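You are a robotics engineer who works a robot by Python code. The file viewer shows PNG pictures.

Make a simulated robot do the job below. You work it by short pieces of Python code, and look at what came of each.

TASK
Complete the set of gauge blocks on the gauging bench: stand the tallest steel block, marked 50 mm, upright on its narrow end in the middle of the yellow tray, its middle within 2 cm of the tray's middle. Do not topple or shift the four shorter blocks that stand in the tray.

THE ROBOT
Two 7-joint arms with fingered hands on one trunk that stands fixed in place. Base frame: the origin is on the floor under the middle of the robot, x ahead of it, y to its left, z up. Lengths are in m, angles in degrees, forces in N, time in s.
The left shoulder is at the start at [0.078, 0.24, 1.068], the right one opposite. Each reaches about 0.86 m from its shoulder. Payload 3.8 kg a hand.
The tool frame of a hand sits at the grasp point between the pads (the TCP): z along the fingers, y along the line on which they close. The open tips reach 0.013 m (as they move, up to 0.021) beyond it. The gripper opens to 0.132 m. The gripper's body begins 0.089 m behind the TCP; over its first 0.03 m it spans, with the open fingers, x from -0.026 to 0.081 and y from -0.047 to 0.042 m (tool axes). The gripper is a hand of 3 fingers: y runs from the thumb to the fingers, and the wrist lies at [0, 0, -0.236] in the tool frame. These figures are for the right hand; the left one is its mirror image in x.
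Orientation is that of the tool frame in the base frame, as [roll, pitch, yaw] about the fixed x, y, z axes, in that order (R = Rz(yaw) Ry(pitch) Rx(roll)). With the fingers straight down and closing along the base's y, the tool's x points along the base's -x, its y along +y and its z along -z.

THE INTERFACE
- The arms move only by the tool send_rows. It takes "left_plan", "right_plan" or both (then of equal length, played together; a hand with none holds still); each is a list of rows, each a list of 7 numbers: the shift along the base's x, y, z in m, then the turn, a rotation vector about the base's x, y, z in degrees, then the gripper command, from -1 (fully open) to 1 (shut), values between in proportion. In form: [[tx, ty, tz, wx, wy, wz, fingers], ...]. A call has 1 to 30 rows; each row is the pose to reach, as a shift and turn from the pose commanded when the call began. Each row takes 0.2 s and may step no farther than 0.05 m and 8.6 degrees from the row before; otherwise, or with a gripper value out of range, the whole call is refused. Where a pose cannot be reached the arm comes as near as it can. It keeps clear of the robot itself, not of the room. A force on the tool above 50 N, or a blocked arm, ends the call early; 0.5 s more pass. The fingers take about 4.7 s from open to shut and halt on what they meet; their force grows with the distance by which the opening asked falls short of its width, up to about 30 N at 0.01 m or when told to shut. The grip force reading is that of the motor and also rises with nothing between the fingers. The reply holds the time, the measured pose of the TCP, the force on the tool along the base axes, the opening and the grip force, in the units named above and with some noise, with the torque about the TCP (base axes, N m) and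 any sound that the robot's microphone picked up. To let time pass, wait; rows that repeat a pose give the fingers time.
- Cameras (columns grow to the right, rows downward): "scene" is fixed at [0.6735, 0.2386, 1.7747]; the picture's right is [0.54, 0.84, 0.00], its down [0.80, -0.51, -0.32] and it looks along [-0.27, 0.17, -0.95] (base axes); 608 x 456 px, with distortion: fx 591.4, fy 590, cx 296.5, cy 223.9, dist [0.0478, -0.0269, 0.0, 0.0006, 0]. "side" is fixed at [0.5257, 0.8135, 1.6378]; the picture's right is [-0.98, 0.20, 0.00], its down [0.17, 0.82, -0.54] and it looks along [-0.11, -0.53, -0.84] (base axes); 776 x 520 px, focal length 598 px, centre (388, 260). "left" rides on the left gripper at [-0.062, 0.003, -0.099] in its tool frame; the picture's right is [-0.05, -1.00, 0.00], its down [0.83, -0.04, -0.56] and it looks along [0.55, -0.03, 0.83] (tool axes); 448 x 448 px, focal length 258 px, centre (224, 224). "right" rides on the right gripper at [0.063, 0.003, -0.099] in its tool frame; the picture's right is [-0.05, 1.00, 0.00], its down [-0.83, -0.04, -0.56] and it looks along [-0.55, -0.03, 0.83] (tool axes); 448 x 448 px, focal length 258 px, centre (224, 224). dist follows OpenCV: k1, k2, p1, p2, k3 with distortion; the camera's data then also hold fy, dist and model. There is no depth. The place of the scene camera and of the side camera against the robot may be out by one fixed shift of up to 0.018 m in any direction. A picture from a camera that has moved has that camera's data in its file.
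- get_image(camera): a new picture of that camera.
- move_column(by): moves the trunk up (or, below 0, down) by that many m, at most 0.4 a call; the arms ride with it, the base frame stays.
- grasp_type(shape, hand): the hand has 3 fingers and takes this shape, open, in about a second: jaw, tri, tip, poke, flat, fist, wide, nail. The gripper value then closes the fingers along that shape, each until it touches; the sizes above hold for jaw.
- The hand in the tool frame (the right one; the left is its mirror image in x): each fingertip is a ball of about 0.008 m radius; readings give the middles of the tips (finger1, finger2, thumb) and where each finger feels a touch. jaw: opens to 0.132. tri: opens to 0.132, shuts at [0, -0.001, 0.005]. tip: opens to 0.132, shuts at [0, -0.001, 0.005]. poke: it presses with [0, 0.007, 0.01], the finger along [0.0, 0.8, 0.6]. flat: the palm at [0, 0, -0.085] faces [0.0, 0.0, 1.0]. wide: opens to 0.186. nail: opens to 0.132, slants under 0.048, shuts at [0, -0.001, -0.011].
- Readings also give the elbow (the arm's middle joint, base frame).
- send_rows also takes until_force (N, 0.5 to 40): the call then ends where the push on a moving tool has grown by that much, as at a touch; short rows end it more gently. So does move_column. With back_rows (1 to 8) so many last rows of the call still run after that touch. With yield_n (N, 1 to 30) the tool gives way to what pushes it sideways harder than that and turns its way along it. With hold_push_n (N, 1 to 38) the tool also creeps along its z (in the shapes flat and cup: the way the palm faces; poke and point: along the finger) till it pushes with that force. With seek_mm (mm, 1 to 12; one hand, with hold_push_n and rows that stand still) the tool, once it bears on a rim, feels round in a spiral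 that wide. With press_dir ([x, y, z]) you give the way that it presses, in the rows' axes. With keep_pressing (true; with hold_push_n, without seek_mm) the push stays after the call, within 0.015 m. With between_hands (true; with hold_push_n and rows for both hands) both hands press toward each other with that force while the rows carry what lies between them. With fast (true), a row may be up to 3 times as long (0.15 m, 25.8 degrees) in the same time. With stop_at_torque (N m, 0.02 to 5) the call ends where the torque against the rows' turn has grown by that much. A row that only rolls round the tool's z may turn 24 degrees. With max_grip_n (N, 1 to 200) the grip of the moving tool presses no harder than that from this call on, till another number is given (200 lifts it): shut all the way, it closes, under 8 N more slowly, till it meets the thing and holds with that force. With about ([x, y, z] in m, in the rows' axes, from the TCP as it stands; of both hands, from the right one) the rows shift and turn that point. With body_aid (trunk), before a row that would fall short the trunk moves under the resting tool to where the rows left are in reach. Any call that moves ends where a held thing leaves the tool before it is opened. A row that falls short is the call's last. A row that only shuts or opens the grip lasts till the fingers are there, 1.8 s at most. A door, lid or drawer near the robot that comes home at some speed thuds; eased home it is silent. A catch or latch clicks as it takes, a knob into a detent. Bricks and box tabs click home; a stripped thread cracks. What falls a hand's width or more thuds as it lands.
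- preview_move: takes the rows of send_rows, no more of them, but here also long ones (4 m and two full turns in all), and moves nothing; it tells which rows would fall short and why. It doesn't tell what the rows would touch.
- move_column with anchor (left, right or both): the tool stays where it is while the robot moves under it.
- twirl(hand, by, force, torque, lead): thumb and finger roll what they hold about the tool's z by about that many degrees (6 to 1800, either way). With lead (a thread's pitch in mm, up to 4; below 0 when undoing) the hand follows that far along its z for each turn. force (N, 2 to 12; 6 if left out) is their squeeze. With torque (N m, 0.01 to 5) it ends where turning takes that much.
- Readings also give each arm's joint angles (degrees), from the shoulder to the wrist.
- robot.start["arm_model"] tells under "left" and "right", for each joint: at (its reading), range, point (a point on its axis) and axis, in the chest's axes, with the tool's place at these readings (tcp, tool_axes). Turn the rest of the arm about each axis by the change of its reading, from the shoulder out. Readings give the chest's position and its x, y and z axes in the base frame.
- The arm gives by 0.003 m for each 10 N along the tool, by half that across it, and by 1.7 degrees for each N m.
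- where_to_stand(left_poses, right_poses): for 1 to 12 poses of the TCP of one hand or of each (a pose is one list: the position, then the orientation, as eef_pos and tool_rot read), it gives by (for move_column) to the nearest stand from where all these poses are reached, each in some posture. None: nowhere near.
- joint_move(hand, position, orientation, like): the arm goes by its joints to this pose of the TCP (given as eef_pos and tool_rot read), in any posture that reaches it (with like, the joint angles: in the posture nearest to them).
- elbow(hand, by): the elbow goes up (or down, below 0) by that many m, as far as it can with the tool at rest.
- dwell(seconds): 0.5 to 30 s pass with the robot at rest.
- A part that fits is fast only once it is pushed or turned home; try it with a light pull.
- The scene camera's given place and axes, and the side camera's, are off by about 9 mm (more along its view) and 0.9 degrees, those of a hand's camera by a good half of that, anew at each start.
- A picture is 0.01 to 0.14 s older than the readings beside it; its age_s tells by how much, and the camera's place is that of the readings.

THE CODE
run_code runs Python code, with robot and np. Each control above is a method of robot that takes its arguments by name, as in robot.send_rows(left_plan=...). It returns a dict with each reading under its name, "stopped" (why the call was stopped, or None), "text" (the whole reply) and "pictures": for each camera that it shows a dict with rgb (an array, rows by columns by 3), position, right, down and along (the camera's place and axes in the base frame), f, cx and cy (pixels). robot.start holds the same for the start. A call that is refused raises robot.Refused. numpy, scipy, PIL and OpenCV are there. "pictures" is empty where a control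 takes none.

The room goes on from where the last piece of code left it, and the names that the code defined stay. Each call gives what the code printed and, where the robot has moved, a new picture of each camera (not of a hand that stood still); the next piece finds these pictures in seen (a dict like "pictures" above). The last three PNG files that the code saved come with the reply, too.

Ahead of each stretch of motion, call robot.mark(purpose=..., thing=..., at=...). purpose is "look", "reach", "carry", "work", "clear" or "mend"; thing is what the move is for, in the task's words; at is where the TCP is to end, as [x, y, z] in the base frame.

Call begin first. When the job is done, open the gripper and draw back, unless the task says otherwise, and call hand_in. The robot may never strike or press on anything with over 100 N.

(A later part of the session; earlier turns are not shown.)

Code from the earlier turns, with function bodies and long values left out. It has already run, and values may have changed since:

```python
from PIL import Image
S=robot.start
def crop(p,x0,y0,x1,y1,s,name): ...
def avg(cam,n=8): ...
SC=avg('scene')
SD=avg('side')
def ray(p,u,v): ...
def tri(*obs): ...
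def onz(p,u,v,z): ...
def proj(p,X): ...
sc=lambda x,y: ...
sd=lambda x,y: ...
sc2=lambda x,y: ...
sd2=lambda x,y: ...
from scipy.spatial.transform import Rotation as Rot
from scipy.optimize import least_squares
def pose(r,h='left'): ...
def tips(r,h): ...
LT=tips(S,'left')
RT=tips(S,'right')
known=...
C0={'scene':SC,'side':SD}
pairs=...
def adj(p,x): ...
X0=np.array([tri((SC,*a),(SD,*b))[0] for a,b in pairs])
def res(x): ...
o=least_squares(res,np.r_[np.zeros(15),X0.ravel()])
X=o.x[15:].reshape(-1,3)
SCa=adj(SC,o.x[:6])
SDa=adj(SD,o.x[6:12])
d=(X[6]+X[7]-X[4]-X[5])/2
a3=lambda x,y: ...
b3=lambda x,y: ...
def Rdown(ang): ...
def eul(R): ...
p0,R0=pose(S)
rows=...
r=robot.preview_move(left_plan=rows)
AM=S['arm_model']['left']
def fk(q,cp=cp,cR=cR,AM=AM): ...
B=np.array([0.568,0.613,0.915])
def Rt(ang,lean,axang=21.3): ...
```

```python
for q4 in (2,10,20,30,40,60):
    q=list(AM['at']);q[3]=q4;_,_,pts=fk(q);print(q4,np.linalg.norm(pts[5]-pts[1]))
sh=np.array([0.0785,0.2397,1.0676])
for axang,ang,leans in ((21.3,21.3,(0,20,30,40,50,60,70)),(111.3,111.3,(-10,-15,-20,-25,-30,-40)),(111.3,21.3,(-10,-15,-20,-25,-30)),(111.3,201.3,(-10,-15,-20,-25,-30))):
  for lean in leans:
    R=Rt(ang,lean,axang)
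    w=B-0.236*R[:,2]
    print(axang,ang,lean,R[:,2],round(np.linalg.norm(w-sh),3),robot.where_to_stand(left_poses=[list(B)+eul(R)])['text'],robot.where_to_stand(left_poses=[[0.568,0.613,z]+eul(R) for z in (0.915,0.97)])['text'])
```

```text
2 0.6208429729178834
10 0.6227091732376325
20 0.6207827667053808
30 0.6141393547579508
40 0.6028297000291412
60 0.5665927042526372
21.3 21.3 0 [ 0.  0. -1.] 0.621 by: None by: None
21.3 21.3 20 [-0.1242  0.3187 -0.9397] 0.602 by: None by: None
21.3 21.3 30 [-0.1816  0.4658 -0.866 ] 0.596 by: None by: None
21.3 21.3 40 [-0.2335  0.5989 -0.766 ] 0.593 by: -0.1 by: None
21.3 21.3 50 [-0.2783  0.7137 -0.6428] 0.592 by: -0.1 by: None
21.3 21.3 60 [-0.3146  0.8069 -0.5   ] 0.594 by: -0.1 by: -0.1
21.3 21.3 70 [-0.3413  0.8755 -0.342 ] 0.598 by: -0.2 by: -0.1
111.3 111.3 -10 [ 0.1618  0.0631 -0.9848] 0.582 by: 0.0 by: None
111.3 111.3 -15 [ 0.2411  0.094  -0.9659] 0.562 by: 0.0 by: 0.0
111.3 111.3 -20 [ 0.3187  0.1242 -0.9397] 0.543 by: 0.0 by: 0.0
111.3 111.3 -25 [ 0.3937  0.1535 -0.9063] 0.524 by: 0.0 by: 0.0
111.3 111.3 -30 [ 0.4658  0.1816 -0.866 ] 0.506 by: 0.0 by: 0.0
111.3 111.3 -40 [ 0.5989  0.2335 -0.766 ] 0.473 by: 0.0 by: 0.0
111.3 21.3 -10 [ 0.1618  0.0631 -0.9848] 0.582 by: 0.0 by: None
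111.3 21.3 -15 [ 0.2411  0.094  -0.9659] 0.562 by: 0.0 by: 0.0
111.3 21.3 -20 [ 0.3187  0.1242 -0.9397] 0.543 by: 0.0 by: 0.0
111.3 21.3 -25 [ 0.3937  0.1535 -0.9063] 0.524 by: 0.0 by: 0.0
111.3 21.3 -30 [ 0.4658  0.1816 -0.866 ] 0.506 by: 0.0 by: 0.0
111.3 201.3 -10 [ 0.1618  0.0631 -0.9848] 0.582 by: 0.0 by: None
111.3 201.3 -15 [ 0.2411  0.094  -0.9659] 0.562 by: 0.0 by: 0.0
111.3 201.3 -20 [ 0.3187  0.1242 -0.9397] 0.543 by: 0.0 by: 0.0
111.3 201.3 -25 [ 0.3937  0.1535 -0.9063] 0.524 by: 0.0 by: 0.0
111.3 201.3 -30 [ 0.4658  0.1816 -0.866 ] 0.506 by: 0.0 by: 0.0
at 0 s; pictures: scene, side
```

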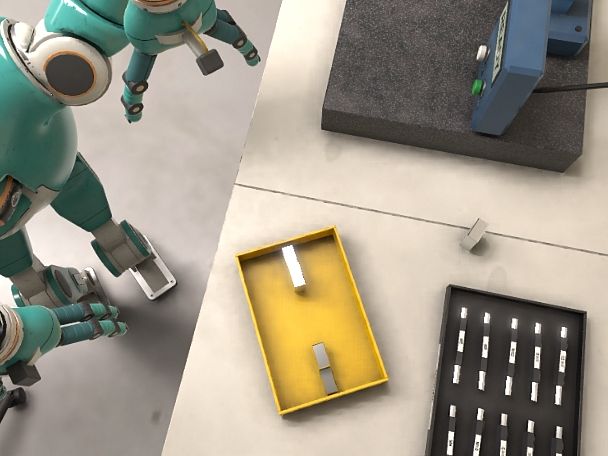

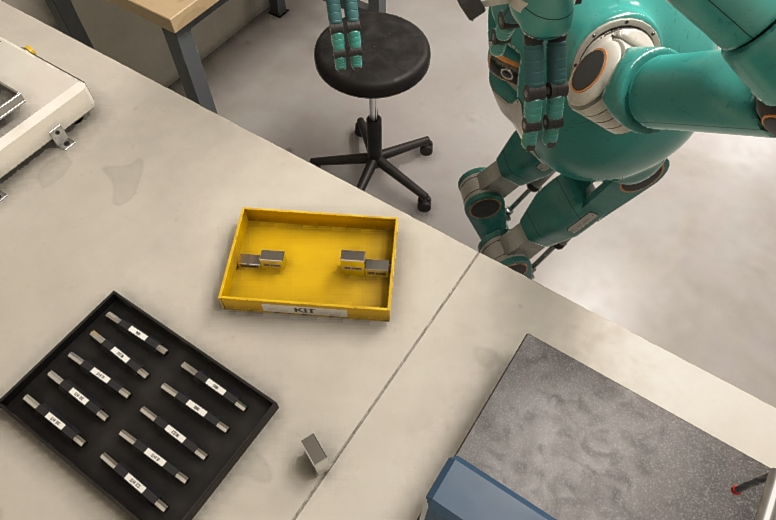

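```python
def az(a):return np.array([np.cos(np.radians(a)),np.sin(np.radians(a)),0])
def Rg(ang,lean,tilt):
    # closing axis at azimuth ang, leaned about it, then tilted about tool x
    return Rdown(ang)@Rot.from_euler('y',-lean,degrees=True).as_matrix()@Rot.from_euler('x',tilt,degrees=True).as_matrix()
cmd_p,cmd_R=p0.copy(),Rdown(90)
def row(p,R,g):return [float(v) for v in list(np.array(p)-cmd_p)+list(np.degrees(Rot.from_matrix(R@cmd_R.T).as_rotvec()))+[g]]
TR=np.array([0.534,0.333,0.918])
for lean in (25,30,35):
  for tilt in (0,2,3,4,5,7):
    R=Rg(201.3,lean,tilt);R2=Rg(73.5,lean,0)
    rows=[row(B-0.08*R[:,2],R,0),row(B,R,0),row(B+[-0.005,-0.01,0.03],R,0),row(TR+[0,0,0.08],R2,0),row(TR,R2,0),row(TR-0.12*R2[:,2],R2,0)]
    print(lean,tilt,R[:,2],R[:,1],round(np.linalg.norm(B-0.236*R[:,2]-sh),3),robot.preview_move(left_plan=rows)['text'].split('\n')[0])
```

```text
25 0 [-0.1535  0.3937 -0.9063] [-0.9317 -0.3633  0.    ] 0.599 left hand would fall short: row 1, 2, 3 (row 1: joint 2 at its end (1 is at the shoulder); short by 0.026 m and 7.0 degrees; another posture of the arm reaches the last pose; with body_aid the robot looks for a place from which the rows are in reach)
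25 2 [-0.1209  0.4062 -0.9058] [-0.9365 -0.3493 -0.0316] 0.591 left hand would fall short: row 1, 2 (row 1: joint 2 at its end (1 is at the shoulder); short by 0.016 m and 4.0 degrees; another posture of the arm reaches the last pose; with body_aid the robot looks for a place from which the rows are in reach)
25 3 [-0.1045  0.4122 -0.9051] [-0.9384 -0.3421 -0.0474] 0.587 left hand would fall short: row 1 (row 1: joint 2 at its end (1 is at the shoulder); short by 0.009 m and 2.0 degrees; another posture of the arm reaches the last pose; with body_aid the robot looks for a place from which the rows are in reach)
25 4 [-0.0882  0.4181 -0.9041] [-0.9401 -0.3349 -0.0632] 0.583 left hand would fall short: row 1 (row 1: joint 2 at its end (1 is at the shoulder); short by 0.005 m and 1.0 degrees; another posture of the arm reaches the last pose; with body_aid the robot looks for a place from which the rows are in reach)
25 5 [-0.0717  0.4239 -0.9029] [-0.9415 -0.3276 -0.079 ] 0.579 every row is in reach
25 7 [-0.0388  0.4351 -0.8996] [-0.9435 -0.3126 -0.1105] 0.57 every row is in reach
30 0 [-0.1816  0.4658 -0.866 ] [-0.9317 -0.3633  0.    ] 0.596 left hand would fall short: row 1, 2, 3 (row 1: joint 2 at its end (1 is at the shoulder); short by 0.027 m and 7.0 degrees; another posture of the arm reaches the last pose; with body_aid the robot looks for a place from which the rows are in reach)
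30 2 [-0.149   0.4782 -0.8655] [-0.9375 -0.3468 -0.0302] 0.588 left hand would fall short: row 1, 2 (row 1: joint 2 at its end (1 is at the shoulder); short by 0.017 m and 5.0 degrees; another posture of the arm reaches the last pose; with body_aid the robot looks for a place from which the rows are in reach)
30 3 [-0.1326  0.4842 -0.8648] [-0.9399 -0.3384 -0.0453] 0.584 left hand would fall short: row 1, 2 (row 1: joint 2 at its end (1 is at the shoulder); short by 0.01 m and 3.0 degrees; another posture of the arm reaches the last pose; with body_aid the robot looks for a place from which the rows are in reach)
30 4 [-0.1162  0.49   -0.8639] [-0.9421 -0.3299 -0.0604] 0.58 left hand would fall short: row 1 (row 1: joint 2 at its end (1 is at the shoulder); short by 0.006 m and 2.0 degrees; another posture of the arm reaches the last pose; with body_aid the robot looks for a place from which the rows are in reach)
30 5 [-0.0997  0.4957 -0.8627] [-0.944  -0.3213 -0.0755] 0.576 every row is in reach
30 7 [-0.0667  0.5066 -0.8596] [-0.9469 -0.3038 -0.1055] 0.568 every row is in reach
35 0 [-0.2084  0.5344 -0.8192] [-0.9317 -0.3633  0.    ] 0.594 left hand would fall short: row 1, 2, 3 (row 1: joint 2 at its end (1 is at the shoulder); short by 0.035 m and 9.0 degrees; another posture of the arm reaches the last pose; with body_aid the robot looks for a place from which the rows are in reach)
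35 2 [-0.1757  0.5467 -0.8187] [-0.9384 -0.3444 -0.0286] 0.586 left hand would fall short: row 1, 2, 3 (row 1: joint 2 at its end (1 is at the shoulder); short by 0.02 m and 5.0 degrees; another posture of the arm reaches the last pose; with body_aid the robot looks for a place from which the rows are in reach)
35 3 [-0.1593  0.5527 -0.818 ] [-0.9413 -0.3348 -0.0429] 0.582 left hand would fall short: row 1, 2 (row 1: joint 2 at its end (1 is at the shoulder); short by 0.016 m and 4.0 degrees; another posture of the arm reaches the last pose; with body_aid the robot looks for a place from which the rows are in reach)
35 4 [-0.1429  0.5584 -0.8172] [-0.944  -0.3251 -0.0571] 0.578 left hand would fall short: row 1, 2 (row 1: joint 2 at its end (1 is at the shoulder); short by 0.01 m and 3.0 degrees; another posture of the arm reaches the last pose; with body_aid the robot looks for a place from which the rows are in reach)
35 5 [-0.1264  0.564  -0.816 ] [-0.9463 -0.3153 -0.0714] 0.574 left hand would fall short: row 1 (row 1: joint 2 at its end (1 is at the shoulder); short by 0.006 m and 2.0 degrees; another posture of the arm reaches the last pose; with body_aid the robot looks for a place from which the rows are in reach)
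35 7 [-0.0933  0.5747 -0.813 ] [-0.9501 -0.2954 -0.0998] 0.565 every row is in reach
at 0 s; pictures: scene, side
```

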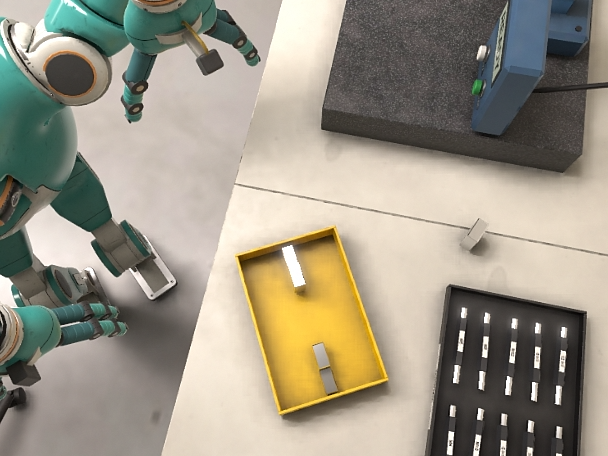

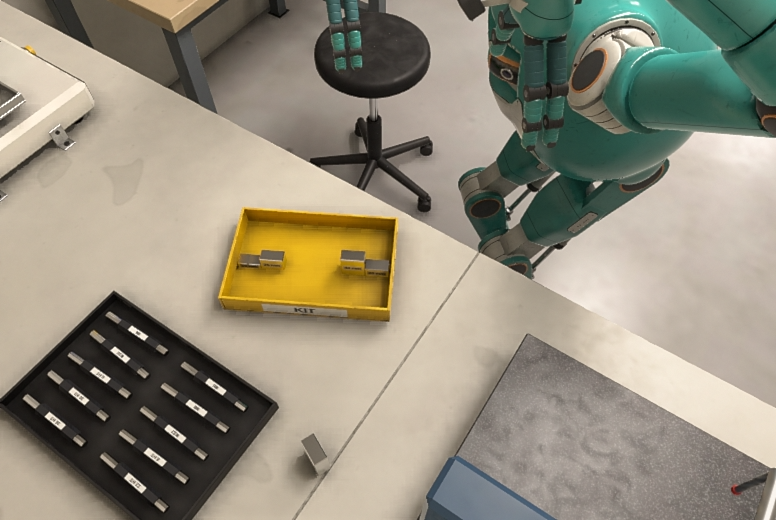

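```python
from scipy.spatial.transform import Slerp
cmd_g=-1.
def gv(w):return 1-2*w/0.132
def ease(n):
    s=np.arange(1,n+1)/n;return 0.5-0.5*np.cos(np.pi*s)
def line(p,R,g,n):
    sl=Slerp([0,1],Rot.from_matrix([cmd_R,R]))
    return [(cmd_p+(np.array(p)-cmd_p)*s,sl(min(s,1)).as_matrix(),cmd_g+(g-cmd_g)*min(1,(i+1)/n*1.15)) for i,s in enumerate(ease(n))]
def prev(path):return robot.preview_move(left_plan=[row(*w) for w in path])['text']
def go(path,**k):
    global cmd_p,cmd_R,cmd_g,last
    last=robot.send_rows(left_plan=[row(*w) for w in path],**k)
    cmd_p,cmd_R,cmd_g=np.array(path[-1][0]),path[-1][1],path[-1][2]
    if last['stopped']: cmd_p,cmd_R=pose(last)
    print('stopped:',last['stopped']);print('\n'.join(l for l in last['text'].split('\n') if not l.startswith('right')))
    return last
RG=Rg(201.3,25,6)
pre=B-0.07*RG[:,2]
path=line(pre,RG,gv(0.055),23)
t=prev(path);print(t)
if t.startswith('every row'):
    robot.mark(purpose='reach',thing='tallest steel block, marked 50 mm',at=[float(v) for v in pre])
    go(path);print(pre,eul(RG))
```

```text
every row is in reach
left fingertips at the last pose, as now bent (base frame): [[0.498, 0.571, 0.971], [0.506, 0.551, 0.961], [0.642, 0.608, 0.981]]
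stopped: None
t: 5.1
left_eef_pos: [0.5708, 0.5823, 0.9785]
left_tool_rot: [-174.0, 24.7, -69.0]
left_wrist_force: [-0.5, -0.9, 0.6]
left_torque: [0.02, 0.02, -0.01]
left_finger_gap: 0.0552
left_grip_force: 0.0
left_shape: jaw
left_fingertips: [[-0.0119, 0.0351, 0.0043], [0.0113, 0.0347, 0.0046], [-0.0003, -0.0359, 0.0037]]
left_joint angles: [-41.9, 146.9, 46.3, 43.9, -71.6, 85.2, 14.3]
left_elbow: [0.2948, 0.4205, 1.1961]
left joints allow a turn about the tool's z of: [180.0, -150.0]
trunk travel left (down, up): [-0.377, 0.105]
chest position: [0.0408, -0.0004, 1.0759]
chest axes: [[0.8944, 0.0001, -0.4472], [0.0, 1.0, 0.0001], [0.4472, -0.0001, 0.8944]]
[0.5719 0.5829 0.9781] [np.float64(-174.00000000000003), np.float64(24.999999999999996), np.float64(-68.69999999999999)]
at 5 s; pictures: scene, left, side
```

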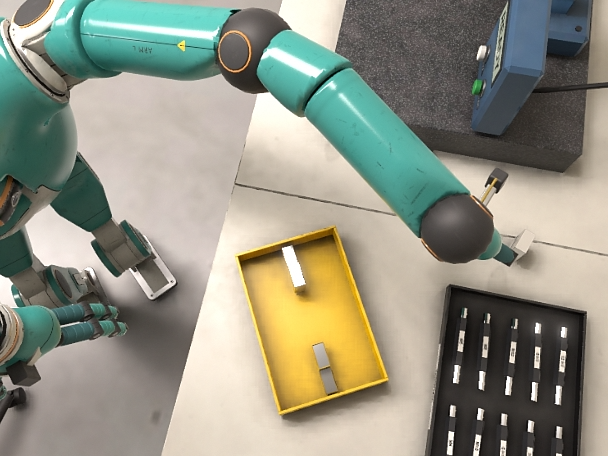

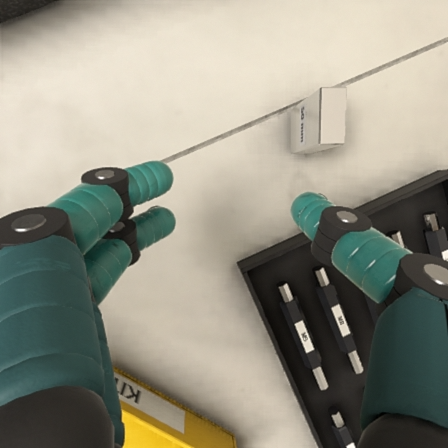

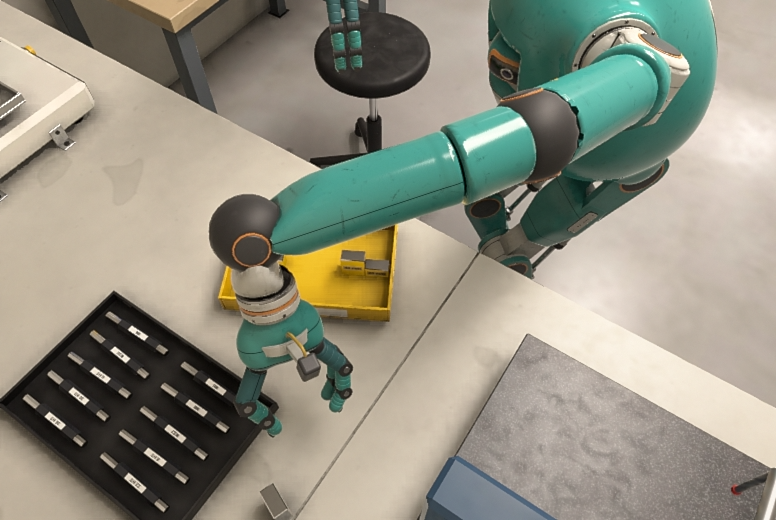

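```python
L1=avg('left',6);SC1=avg('scene',6);SD1=avg('side',6)
print({k:v for k,v in L1.items() if k!='rgb'})
print('change since last',np.abs(L1['rgb'][70:170,270:370]-seen['left']['rgb'][70:170,270:370]).mean())
crop(L1,275,75,365,165,10,'a.png')
crop(SC1,490,210,560,280,12,'b.png')
crop(SD1,240,450,310,520,12,'c.png')
```

```text
{'position': array([0.5524, 0.5899, 1.0934]), 'right': array([0.9256, 0.3597, 0.1177]), 'down': array([ 0.3406, -0.9272,  0.1559]), 'along': array([ 0.1653, -0.1043, -0.9808]), 'f': 257.8, 'cx': 224.0, 'cy': 224.0, 'age_s': 0.043}
change since last 19.883422222222226
at 5 s; pictures: a.png, b.png, c.png
```

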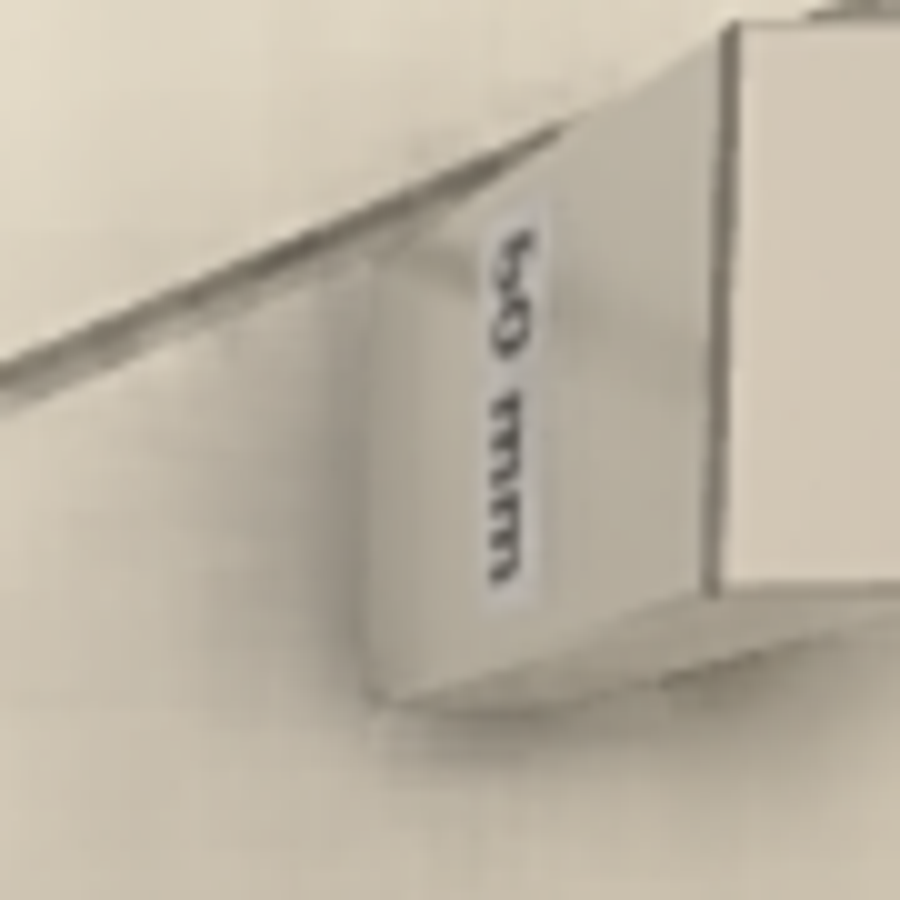

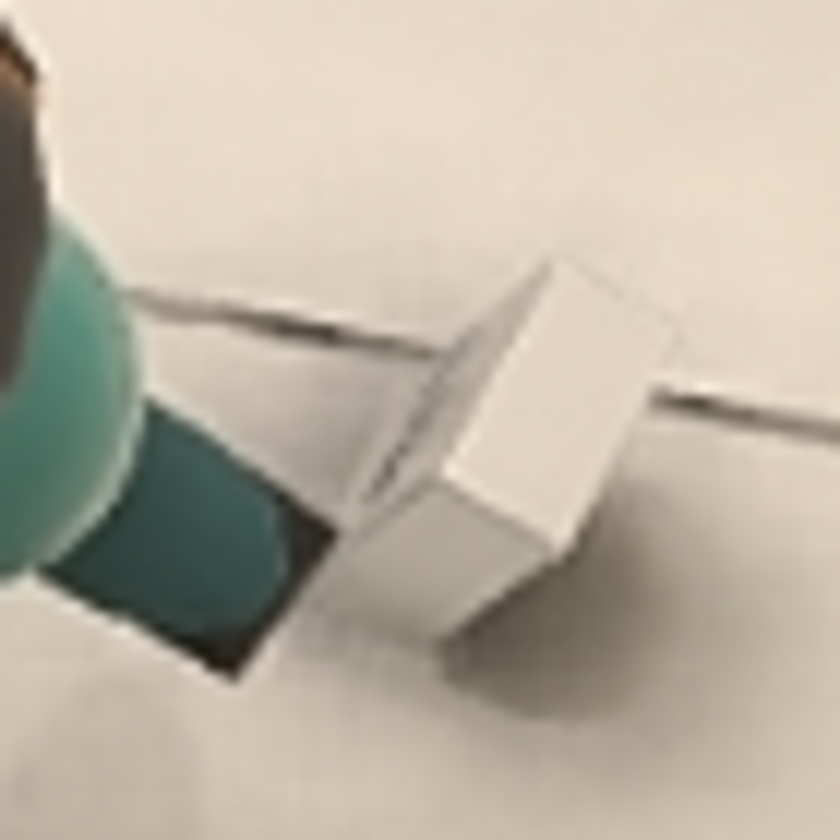

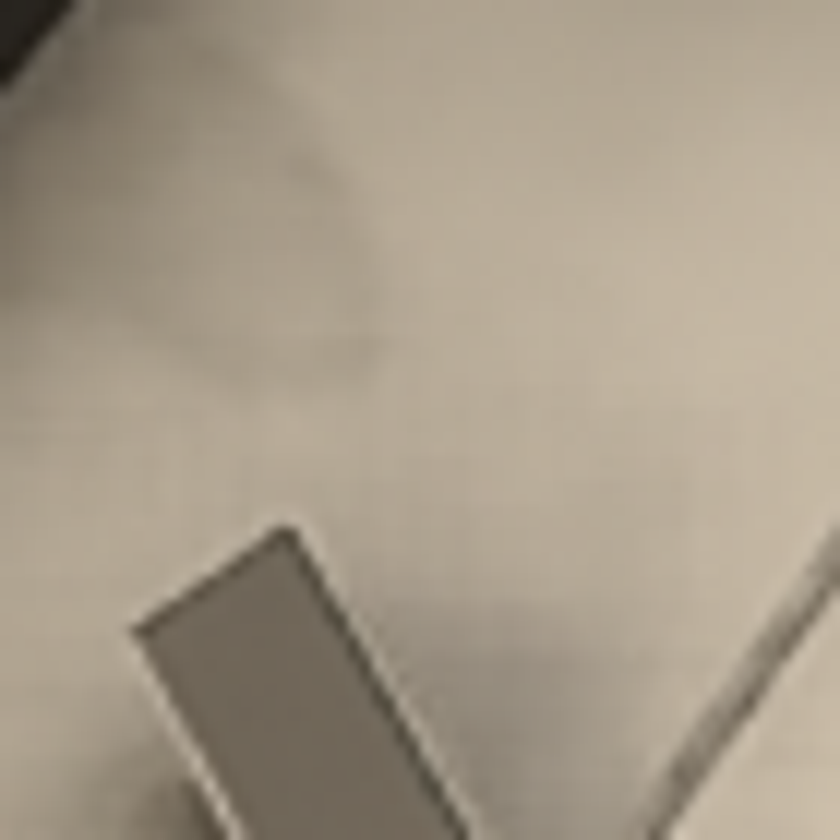

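```python
L2=avg('left',6)
print('change',np.abs(L2['rgb'][60:170,290:400]-L1['rgb'][60:170,290:400]).mean())
crop(L2,300,65,390,155,10,'a.png')
crop(L2,0,0,448,448,2,'b.png')
crop(SD1,225,340,365,450,7,'c.png')
```

```text
change 5.369954086317723
at 5 s; pictures: a.png, b.png, c.png
```

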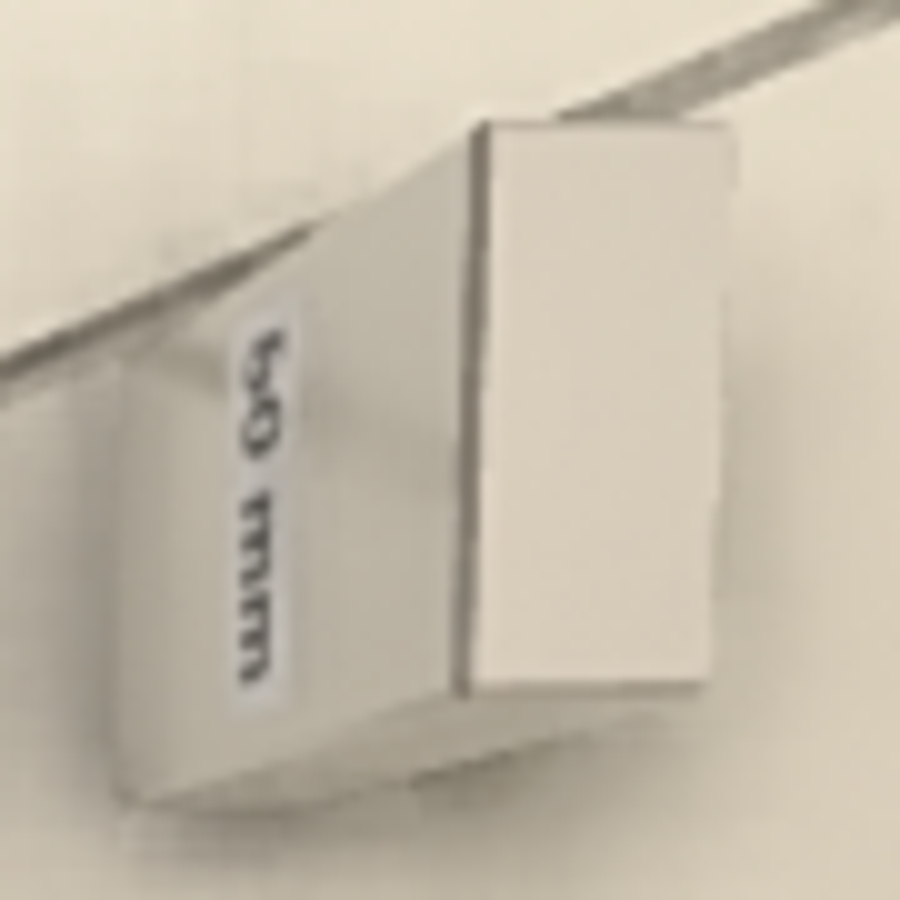

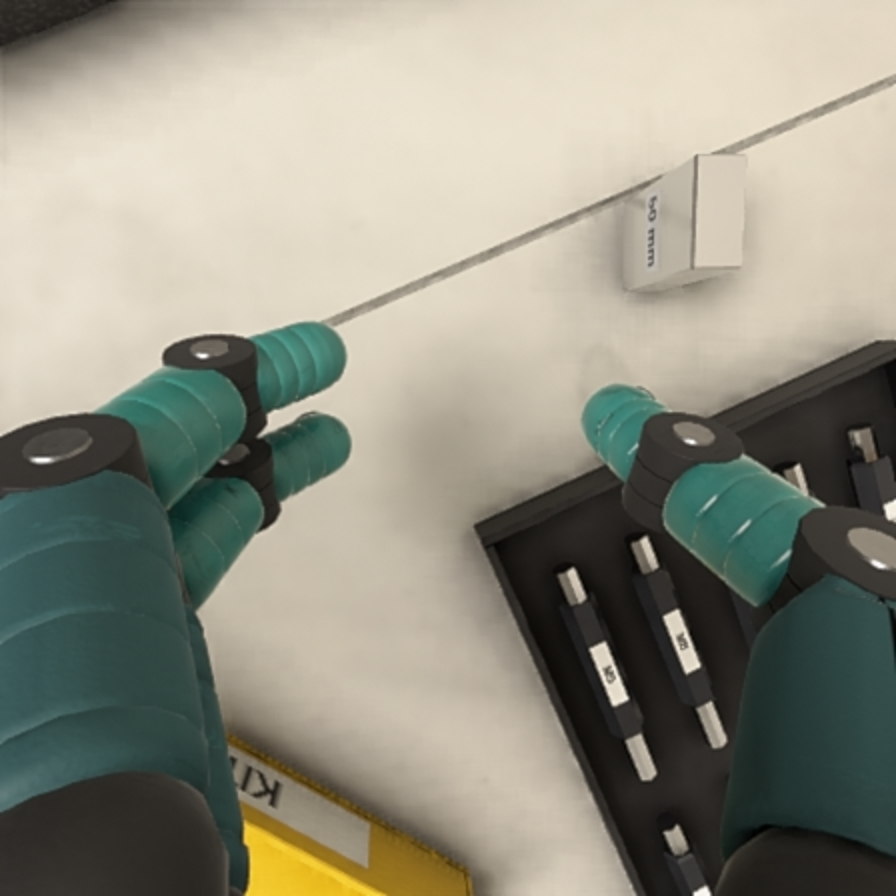

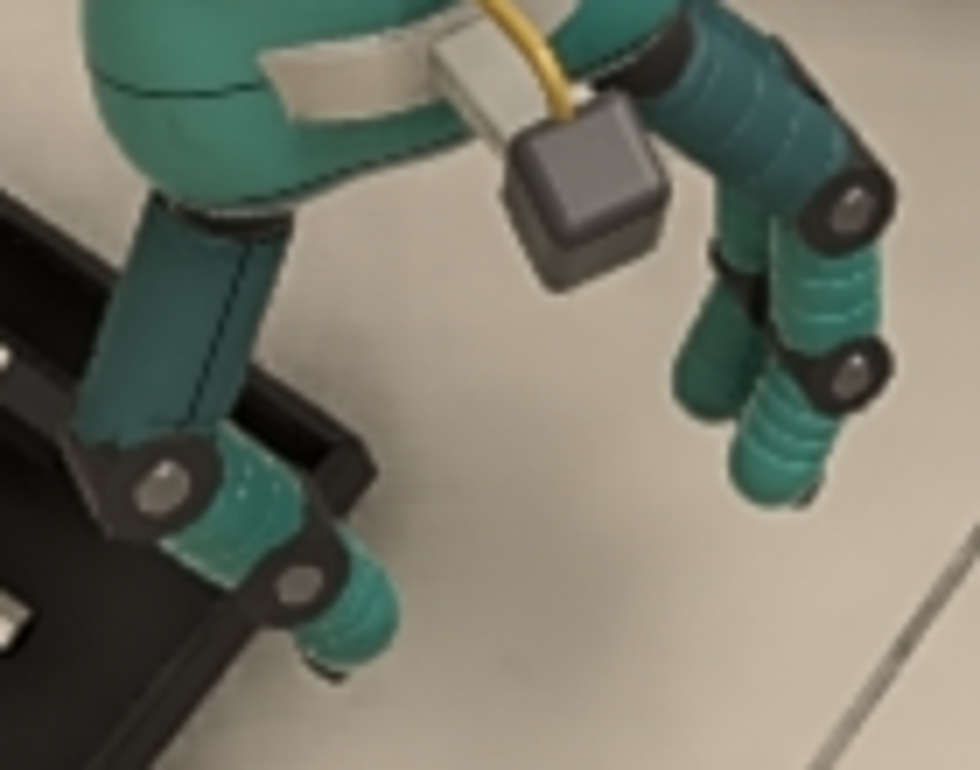

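```python
R1=last;LT1=tips(R1,'left')
la=lambda x,y:(300+x/10-.5,65+y/10-.5)
lb=lambda x,y:(x/2-.5,y/2-.5)
s1=lambda x,y:(490+x/12-.5,210+y/12-.5)
d1=lambda x,y:(240+x/12-.5,450+y/12-.5)
d2=lambda x,y:(225+x/7-.5,340+y/7-.5)
known2=known+[('side',LT1[2],d2(350,617)),('side',LT1[0],d2(776,459)),('side',LT1[1],d2(719,376)),
 ('L1',LT1[0],lb(313,355)),('L1',LT1[1],lb(319,443)),('L1',LT1[2],lb(616,419))]
pts=[{'scene':a,'side':b} for a,b in pairs]
n0=len(pts)
pts+=[{'L1':la(478,120),'scene':s1(557,256)},{'L1':la(738,120),'scene':s1(678,326)},
 {'L1':la(710,690),'scene':s1(560,553),'side':d1(130,630)},{'L1':la(460,692),'scene':s1(437,475),'side':d1(288,520)},
 {'L1':lb(474,526),'side':d2(378,468),'scene':(300+444/3-.5,854/3-.5)}]
C0={'scene':SC,'side':SD,'L1':L2}
for c,Y,uv in known2[9:]:print(c,proj({'side':SDa,'L1':L2}[c],Y)-uv)
Ci={'scene':SCa,'side':SDa,'L1':L2}
X0=np.array([tri(*[(Ci[c],*uv) for c,uv in p.items()])[0] for p in pts])
def cams(x):return {'scene':adj(SC,x[:6]),'side':adj(SD,x[6:12]),'L1':adj(L2,x[15:21])}
def res(x):
    C=cams(x);X=x[21:].reshape(-1,3);r=[]
    for c,Y,uv in known2:r+=list((proj(C[c],Y)-uv)/(1.5 if c=='L1' else 1.0))
    for Y,p in zip(X,pts):
        for c,uv in p.items():r+=list((proj(C[c],Y)-uv)/(1. if c=='L1' else .5))
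    # bottom corners, 50 mm lower
    r+=list((proj(C['L1'],X[n0+3]-[0,0,.05])-la(125,806))/1.)+list((proj(C['L1'],X[n0]-[0,0,.05])-la(122,352))/1.5)
    tops=np.r_[X[:4,2],X[n0:n0+4,2]];r+=list((tops-tops.mean())/.0005)+list((X[4:8,2]-X[4:8,2].mean())/.0005)
    r+=list((x[:3]-x[12:15])/.007)+list((x[6:9]-x[12:15])/.007)+list(x[3:6]/.012)+list(x[9:12]/.012)+list(x[12:15]/.008)+list(x[15:18]/.004)+list(x[18:21]/.008)
    return np.array(r)
o=least_squares(res,np.r_[np.zeros(21),X0.ravel()]);X=o.x[21:].reshape(-1,3);C=cams(o.x)
print(o.x[:21],o.cost);print(X)
Q=X[n0:n0+4];print('block',Q.mean(0),'old',X[:4].mean(0),'tray',X[4:8].mean(0))
d=(Q[0]+Q[1]-Q[2]-Q[3])/2;print('block long',np.linalg.norm(d),np.degrees(np.arctan2(d[1],d[0])))
d=(Q[1]+Q[2]-Q[0]-Q[3])/2;print('block short',np.linalg.norm(d),np.degrees(np.arctan2(d[1],d[0])))
B2=Q.mean(0)-[0,0,0.012]
for lean in (30,33,36,40,45,50):
    R=Rt(111.3,-lean,111.3);print(lean,np.linalg.norm(B2-0.241*R[:,2]-sh),robot.where_to_stand(left_poses=[list(B2-0.005*R[:,2])+eul(R)])['text'])
```

```text
side [ 0.3574 -0.5822]
side [ 0.5669 -0.0595]
side [0.0378 0.1307]
L1 [-9.1207  4.7995]
L1 [-5.7929  4.528 ]
L1 [-5.136   3.6107]
[-0.0086  0.0011 -0.0036 -0.0056  0.0129 -0.0098 -0.002   0.0038  0.0065
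  0.0096  0.0032  0.0009 -0.0038  0.0018  0.0011 -0.0019 -0.0024  0.0004
 -0.0046  0.0018  0.0036] 16.16964339769538
[[0.5538 0.6258 0.931 ]
 [0.5693 0.632  0.931 ]
 [0.5816 0.6008 0.9308]
 [0.5661 0.5949 0.9309]
 [0.3984 0.2911 0.9145]
 [0.4414 0.4432 0.9147]
 [0.6711 0.3763 0.9146]
 [0.6266 0.2243 0.9144]
 [0.4906 0.3379 0.9231]
 [0.4951 0.3538 0.9241]
 [0.5727 0.3143 0.9094]
 [0.5773 0.3294 0.9092]
 [0.6061 0.3046 0.9076]
 [0.6104 0.3192 0.9075]
 [0.6162 0.6831 0.9308]
 [0.6316 0.6895 0.931 ]
 [0.6456 0.6584 0.9309]
 [0.6301 0.6518 0.931 ]
 [0.6072 0.5387 0.8881]]
block [0.6309 0.6707 0.9309] old [0.5677 0.6134 0.9309] tray [0.5344 0.3337 0.9146]
block long 0.03421779913456489 114.09493059141838
block short 0.01679057481645768 22.90421962722015
30 0.5892771323424912 by: None
33 0.5785896312376649 by: None
36 0.5682711219944994 by: 0.0
40 0.5551728085713521 by: 0.0
45 0.5400291165212174 by: 0.0
50 0.526471953107351 by: -0.1
at 5 s; pictures: scene, side
```

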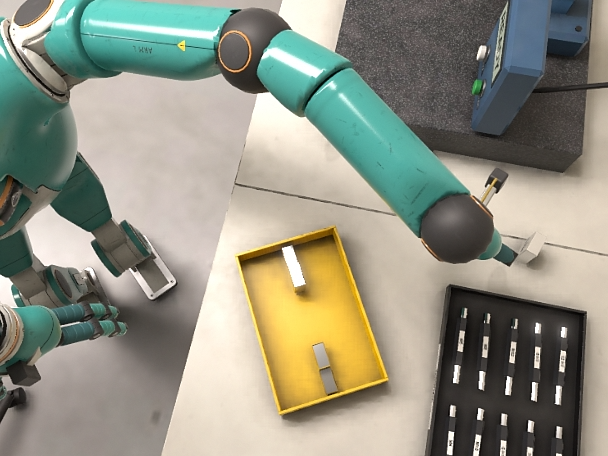

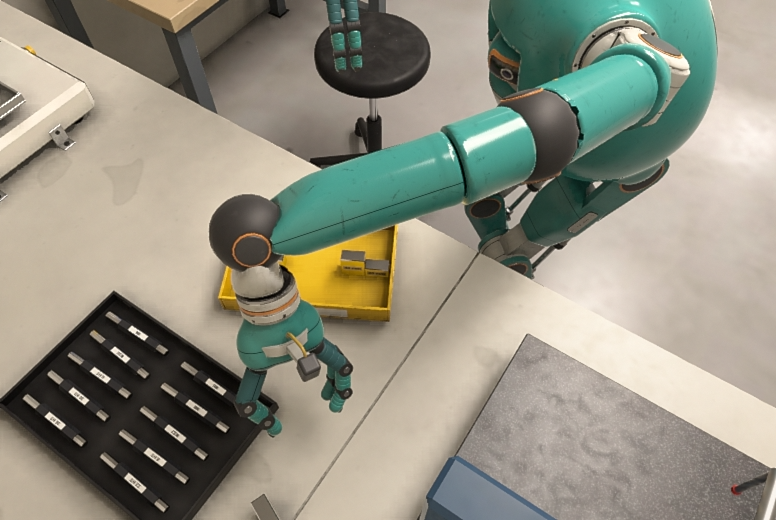

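```python
BT=Q.mean(0);TC=X[4:8].mean(0)
print('gauge base',onz(C['scene'],300+515/3,385/3,0.953),onz(C['scene'],300+603/3,405/3,0.953),'plate',onz(C['scene'],300+848/3,460/3,0.953),'button',onz(C['scene'],300+517/3,262/3,1.01))
for lean in (50,55,60):
    R=Rg(113.7,lean,0);R2=Rg(73.5,lean,0)
    G=BT-[0,0,0.018]-0.0042*R[:,2];P2=np.array([TC[0],TC[1],0.916])-0.0042*R2[:,2]
    rows=[row(G-0.06*R[:,2],R,0),row(G,R,0),row(G+[0,0,0.04],R,0),row(G+[-0.02,-0.06,0.08],R,0),row(P2+[0,0,0.07],R2,0),row(P2,R2,0),row(P2-0.06*R2[:,2]+[0,0,0.02],R2,0),row(P2-0.1*R2[:,2]+[0,0,0.08],R2,0)]
    print(lean,'wrist',G-0.236*R[:,2],G-0.296*R[:,2],robot.preview_move(left_plan=rows)['text'].split('\n')[0])
RG2=Rg(113.7,55,0);G=BT-[0,0,0.018]-0.0042*RG2[:,2];pre=G-0.06*RG2[:,2]
path=line(pre,RG2,gv(0.062),18);print(prev(path))
for p,R,g in path[::2]:print(p,p-0.236*R[:,2],p+R@[0,-0.039,0.004],p+R@[-0.062,0,-0.099],p+R@[0,0.06,-0.045])
```

```text
gauge base [0.4364 0.6994 0.953 ] [0.4701 0.7291 0.953 ] plate [0.5613 0.8099 0.953 ] button [0.3997 0.7103 1.01  ]
50 wrist [0.4624 0.5967 1.0673] [0.4203 0.5783 1.1059] every row is in reach
55 wrist [0.4507 0.5916 1.0507] [0.4057 0.5719 1.0851] every row is in reach
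60 wrist [0.4404 0.5871 1.033 ] [0.3928 0.5662 1.063 ] every row is in reach
every row is in reach
left fingertips at the last pose, as now bent (base frame): [[0.579, 0.686, 0.957], [0.566, 0.68, 0.937], [0.6, 0.618, 0.947]]
[0.572  0.5834 0.9779] [0.5837 0.481  1.1902] [0.6086 0.5972 0.9781] [0.557  0.5929 1.0933] [0.5174 0.5453 1.0125]
[0.5726 0.5874 0.9762] [0.5736 0.4774 1.185 ] [0.6103 0.598  0.9771] [0.5574 0.5943 1.0918] [0.5147 0.5529 1.0092]
[0.5738 0.5948 0.973 ] [0.5533 0.4735 1.1744] [0.6127 0.5993 0.975 ] [0.5576 0.597  1.0887] [0.5106 0.568  1.0032]
[0.5754 0.6048 0.9688] [0.5239 0.4747 1.1587] [0.6143 0.6007 0.9715] [0.5566 0.601  1.084 ] [0.5071 0.5897 0.9958]
[0.5773 0.6162 0.9639] [0.4895 0.4854 1.1396] [0.614  0.6026 0.9667] [0.5541 0.6064 1.078 ] [0.5065 0.6157 0.9885]
[0.5792 0.6276 0.9591] [0.4565 0.5063 1.1201] [0.6114 0.6054 0.961 ] [0.5503 0.6132 1.0714] [0.5094 0.6419 0.9827]
[0.5808 0.6377 0.9548] [0.4306 0.5325 1.1034] [0.6075 0.609  0.9552] [0.5463 0.6206 1.0651] [0.515  0.6645 0.9788]
[0.582  0.6451 0.9517] [0.4142 0.5561 1.0917] [0.6039 0.6126 0.9504] [0.543  0.627  1.0603] [0.5208 0.6805 0.9766]
[0.5826 0.649  0.95  ] [0.4066 0.57   1.0859] [0.6017 0.6149 0.9478] [0.5413 0.6308 1.0577] [0.5244 0.6887 0.9757]
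at 5 s; pictures: scene, side
```

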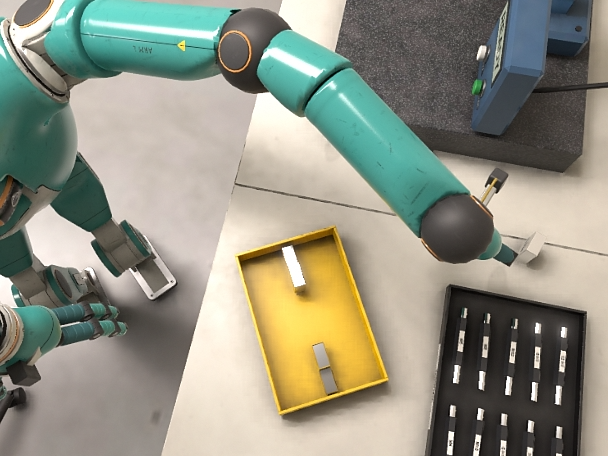

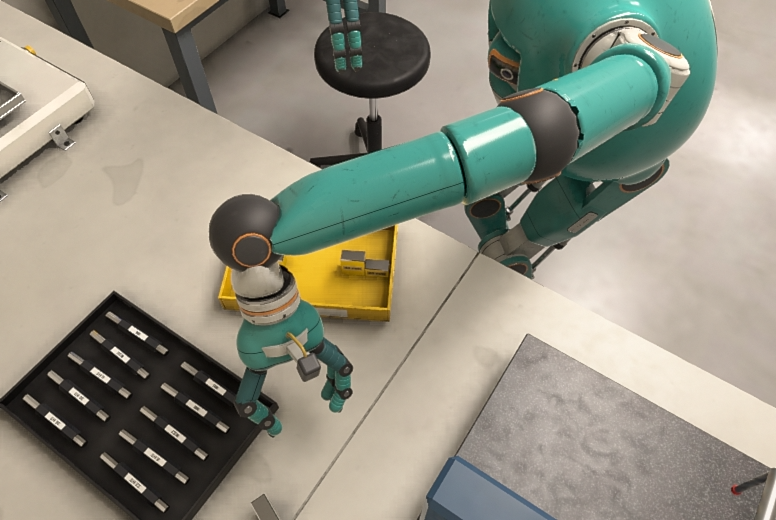

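```python
robot.mark(purpose='reach',thing='tallest steel block, marked 50 mm',at=[float(v) for v in pre])
R2r=go(path);print(pre,eul(RG2))
```

```text
stopped: None
t: 9.3
left_eef_pos: [0.5826, 0.6497, 0.9495]
left_tool_rot: [-179.8, 54.9, -156.4]
left_wrist_force: [-0.9, 0.9, 0.7]
left_torque: [0.02, -0.02, -0.02]
left_finger_gap: 0.0618
left_grip_force: 0.2
left_shape: jaw
left_fingertips: [[-0.0119, 0.0391, 0.0045], [0.0112, 0.0392, 0.005], [0.0001, -0.04, 0.004]]
left_joint angles: [-26.8, 105.0, 40.3, 88.8, -116.4, 31.5, -38.3]
left_elbow: [0.1139, 0.551, 1.1462]
left joints allow a turn about the tool's z of: [130.0, -270.0]
trunk travel left (down, up): [-0.377, 0.105]
chest position: [0.0407, -0.0004, 1.0761]
chest axes: [[0.8946, 0.0, -0.4469], [0.0, 1.0, 0.0001], [0.4469, 0.0, 0.8946]]
[0.5827 0.6496 0.9498] [np.float64(-180.0), np.float64(55.000000000000014), np.float64(-156.3)]
at 9 s; pictures: scene, left, side
```

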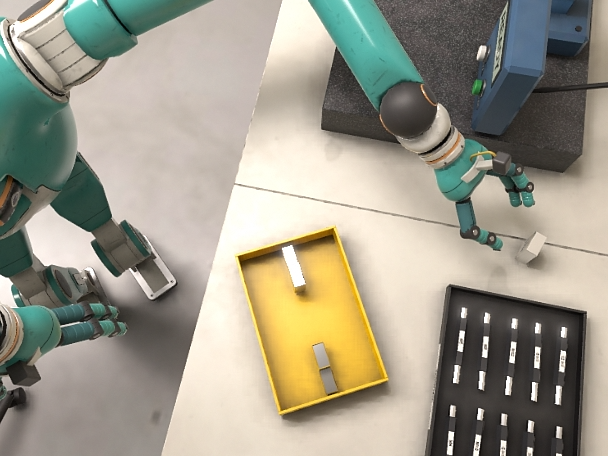

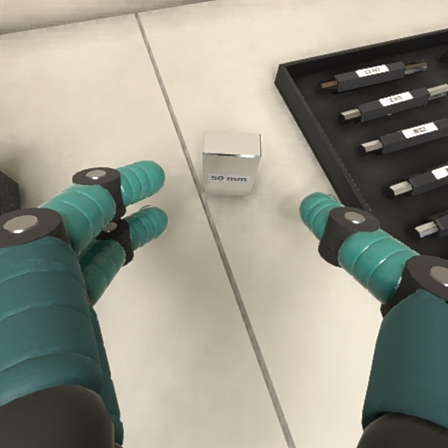

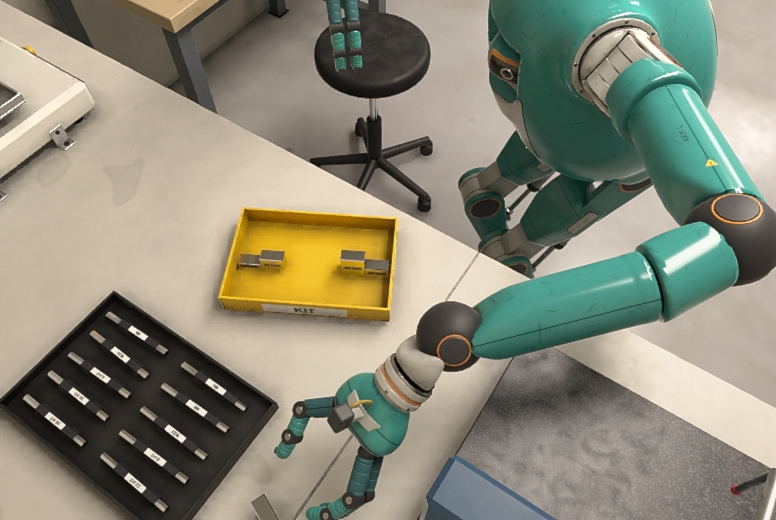

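```python
L3=avg('left',6);SC3=avg('scene',6)
_,Ra=pose(R1)
hx=np.r_[Ra.T@o.x[15:18],Ra.T@o.x[18:21]]
def hcam(p,r,hx_=None):
    h=hx if hx_ is None else hx_
    _,R=pose(r);return adj(p,np.r_[R@h[:3],R@h[3:]])
L3a=hcam(L3,R2r)
from PIL import ImageDraw
def over(p,cam,P,x0,y0,x1,y1,s,name):
    im=Image.fromarray(np.asarray(p['rgb']).astype(np.uint8)).crop((x0,y0,x1,y1)).resize(((x1-x0)*s,(y1-y0)*s),Image.BICUBIC)
    d=ImageDraw.Draw(im)
    for Y in P:
        u,v=(proj(cam,Y)+.5-[x0,y0])*s;d.ellipse([u-3,v-3,u+3,v+3],fill='red');print(name,Y,round(u),round(v))
    im.save(name)
LT2=tips(R2r,'left')
over(L3,L3a,list(Q)+list(Q[[0,3]]-[0,0,.05]),190,120,275,205,10,'a.png')
over(SC3,C['scene'],list(Q)+list(LT2),470,175,565,270,10,'b.png')
over(L3,L3a,list(LT2),110,140,360,260,4,'c.png')
```

```text
a.png [0.6162 0.6831 0.9308] 106 345
a.png [0.6316 0.6895 0.931 ] 128 113
a.png [0.6456 0.6584 0.9309] 687 141
a.png [0.6301 0.6518 0.931 ] 690 371
a.png [0.6162 0.6831 0.8808] 134 744
a.png [0.6301 0.6518 0.881 ] 580 762
b.png [0.6162 0.6831 0.9308] 663 561
b.png [0.6316 0.6895 0.931 ] 768 621
b.png [0.6456 0.6584 0.9309] 667 808
b.png [0.6301 0.6518 0.931 ] 561 747
b.png [0.5767 0.6898 0.9566] 584 268
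b.png [0.5649 0.6847 0.9374] 459 271
b.png [0.6015 0.6143 0.9472] 267 692
c.png [0.5767 0.6898 0.9566] 134 159
c.png [0.5649 0.6847 0.9374] 157 330
c.png [0.6015 0.6143 0.9472] 816 288
at 9 s; pictures: a.png, b.png, c.png
```

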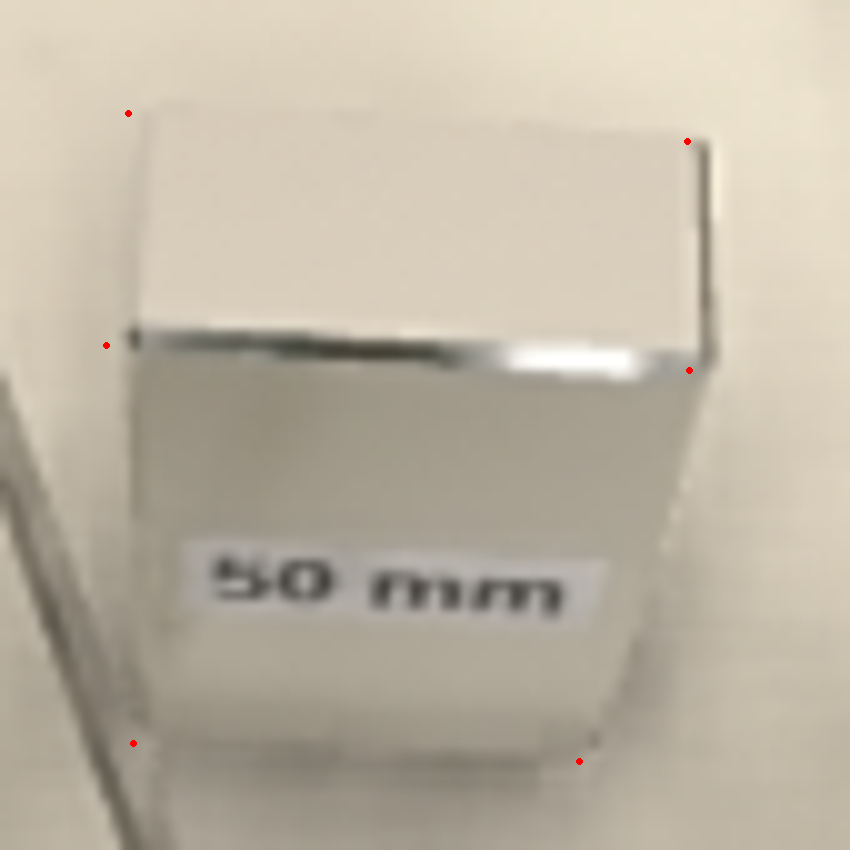

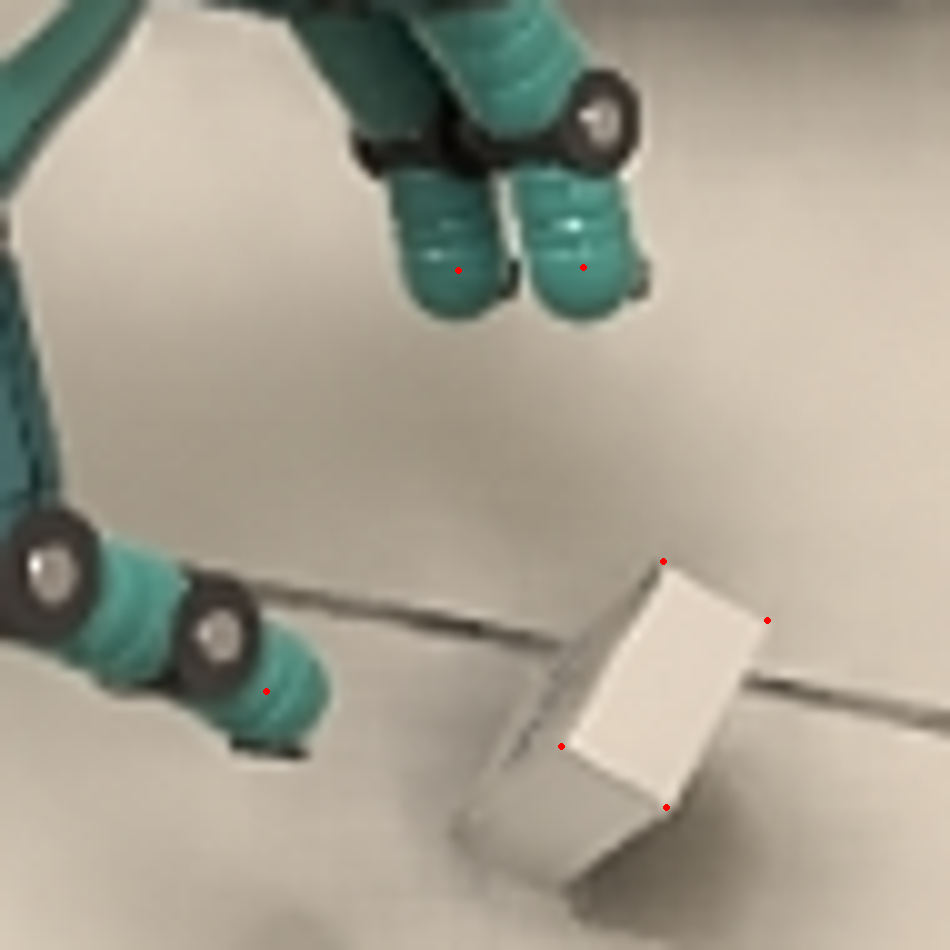

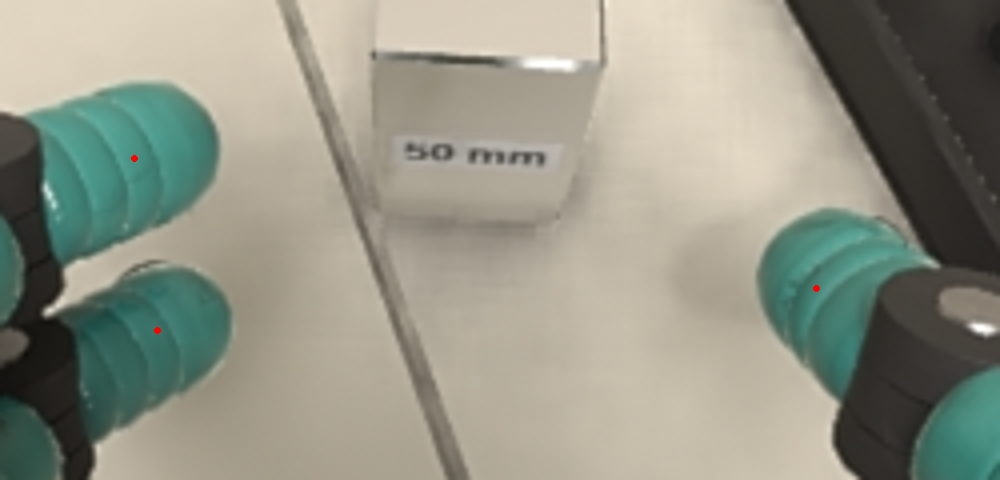

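```python
G=G+0.0003*az(23.7)
robot.mark(purpose='reach',thing='tallest steel block, marked 50 mm',at=[float(v) for v in G])
R3r=go(line(G,RG2,gv(0.05),8),max_grip_n=16);print(G)
SC4=avg('scene',4);L4=avg('left',4)
over(SC4,C['scene'],list(Q)+list(tips(R3r,'left')),485,200,570,285,10,'a.png')
over(L4,hcam(L4,R3r),list(Q)+list(tips(R3r,'left')),130,120,350,280,4,'b.png')
```

```text
stopped: None
t: 11.2
left_eef_pos: [0.6279, 0.6694, 0.9137]
left_tool_rot: [-179.7, 54.9, -156.3]
left_wrist_force: [0.2, -0.1, -0.9]
left_torque: [0.0, -0.03, 0.02]
left_finger_gap: 0.0504
left_grip_force: 0.0
left_shape: jaw
left_fingertips: [[-0.012, 0.0327, 0.0059], [0.0121, 0.0329, 0.0049], [-0.0007, -0.0349, 0.0043]]
left_joint angles: [-38.1, 122.6, 30.1, 72.9, -106.3, 12.3, -30.9]
left_elbow: [0.1887, 0.5191, 1.1734]
left joints allow a turn about the tool's z of: [210.0, -210.0]
trunk travel left (down, up): [-0.377, 0.105]
chest position: [0.0407, -0.0003, 1.0761]
chest axes: [[0.8946, 0.0, -0.4468], [0.0, 1.0, 0.0], [0.4468, 0.0, 0.8946]]
[0.628  0.6694 0.9153]
a.png [0.6162 0.6831 0.9308] 513 311
a.png [0.6316 0.6895 0.931 ] 618 371
a.png [0.6456 0.6584 0.9309] 517 558
a.png [0.6301 0.6518 0.931 ] 411 497
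a.png [0.6256 0.7041 0.92  ] 638 311
a.png [0.6121 0.6984 0.9009] 501 301
a.png [0.6454 0.6389 0.9119] 366 661
b.png [0.6162 0.6831 0.9308] 246 354
b.png [0.6316 0.6895 0.931 ] 261 205
b.png [0.6456 0.6584 0.9309] 591 220
b.png [0.6301 0.6518 0.931 ] 597 368
b.png [0.6256 0.7041 0.92  ] 127 249
b.png [0.6121 0.6984 0.9009] 140 430
b.png [0.6454 0.6389 0.9119] 704 371
at 11 s; pictures: scene, left, side, a.png, b.png
```

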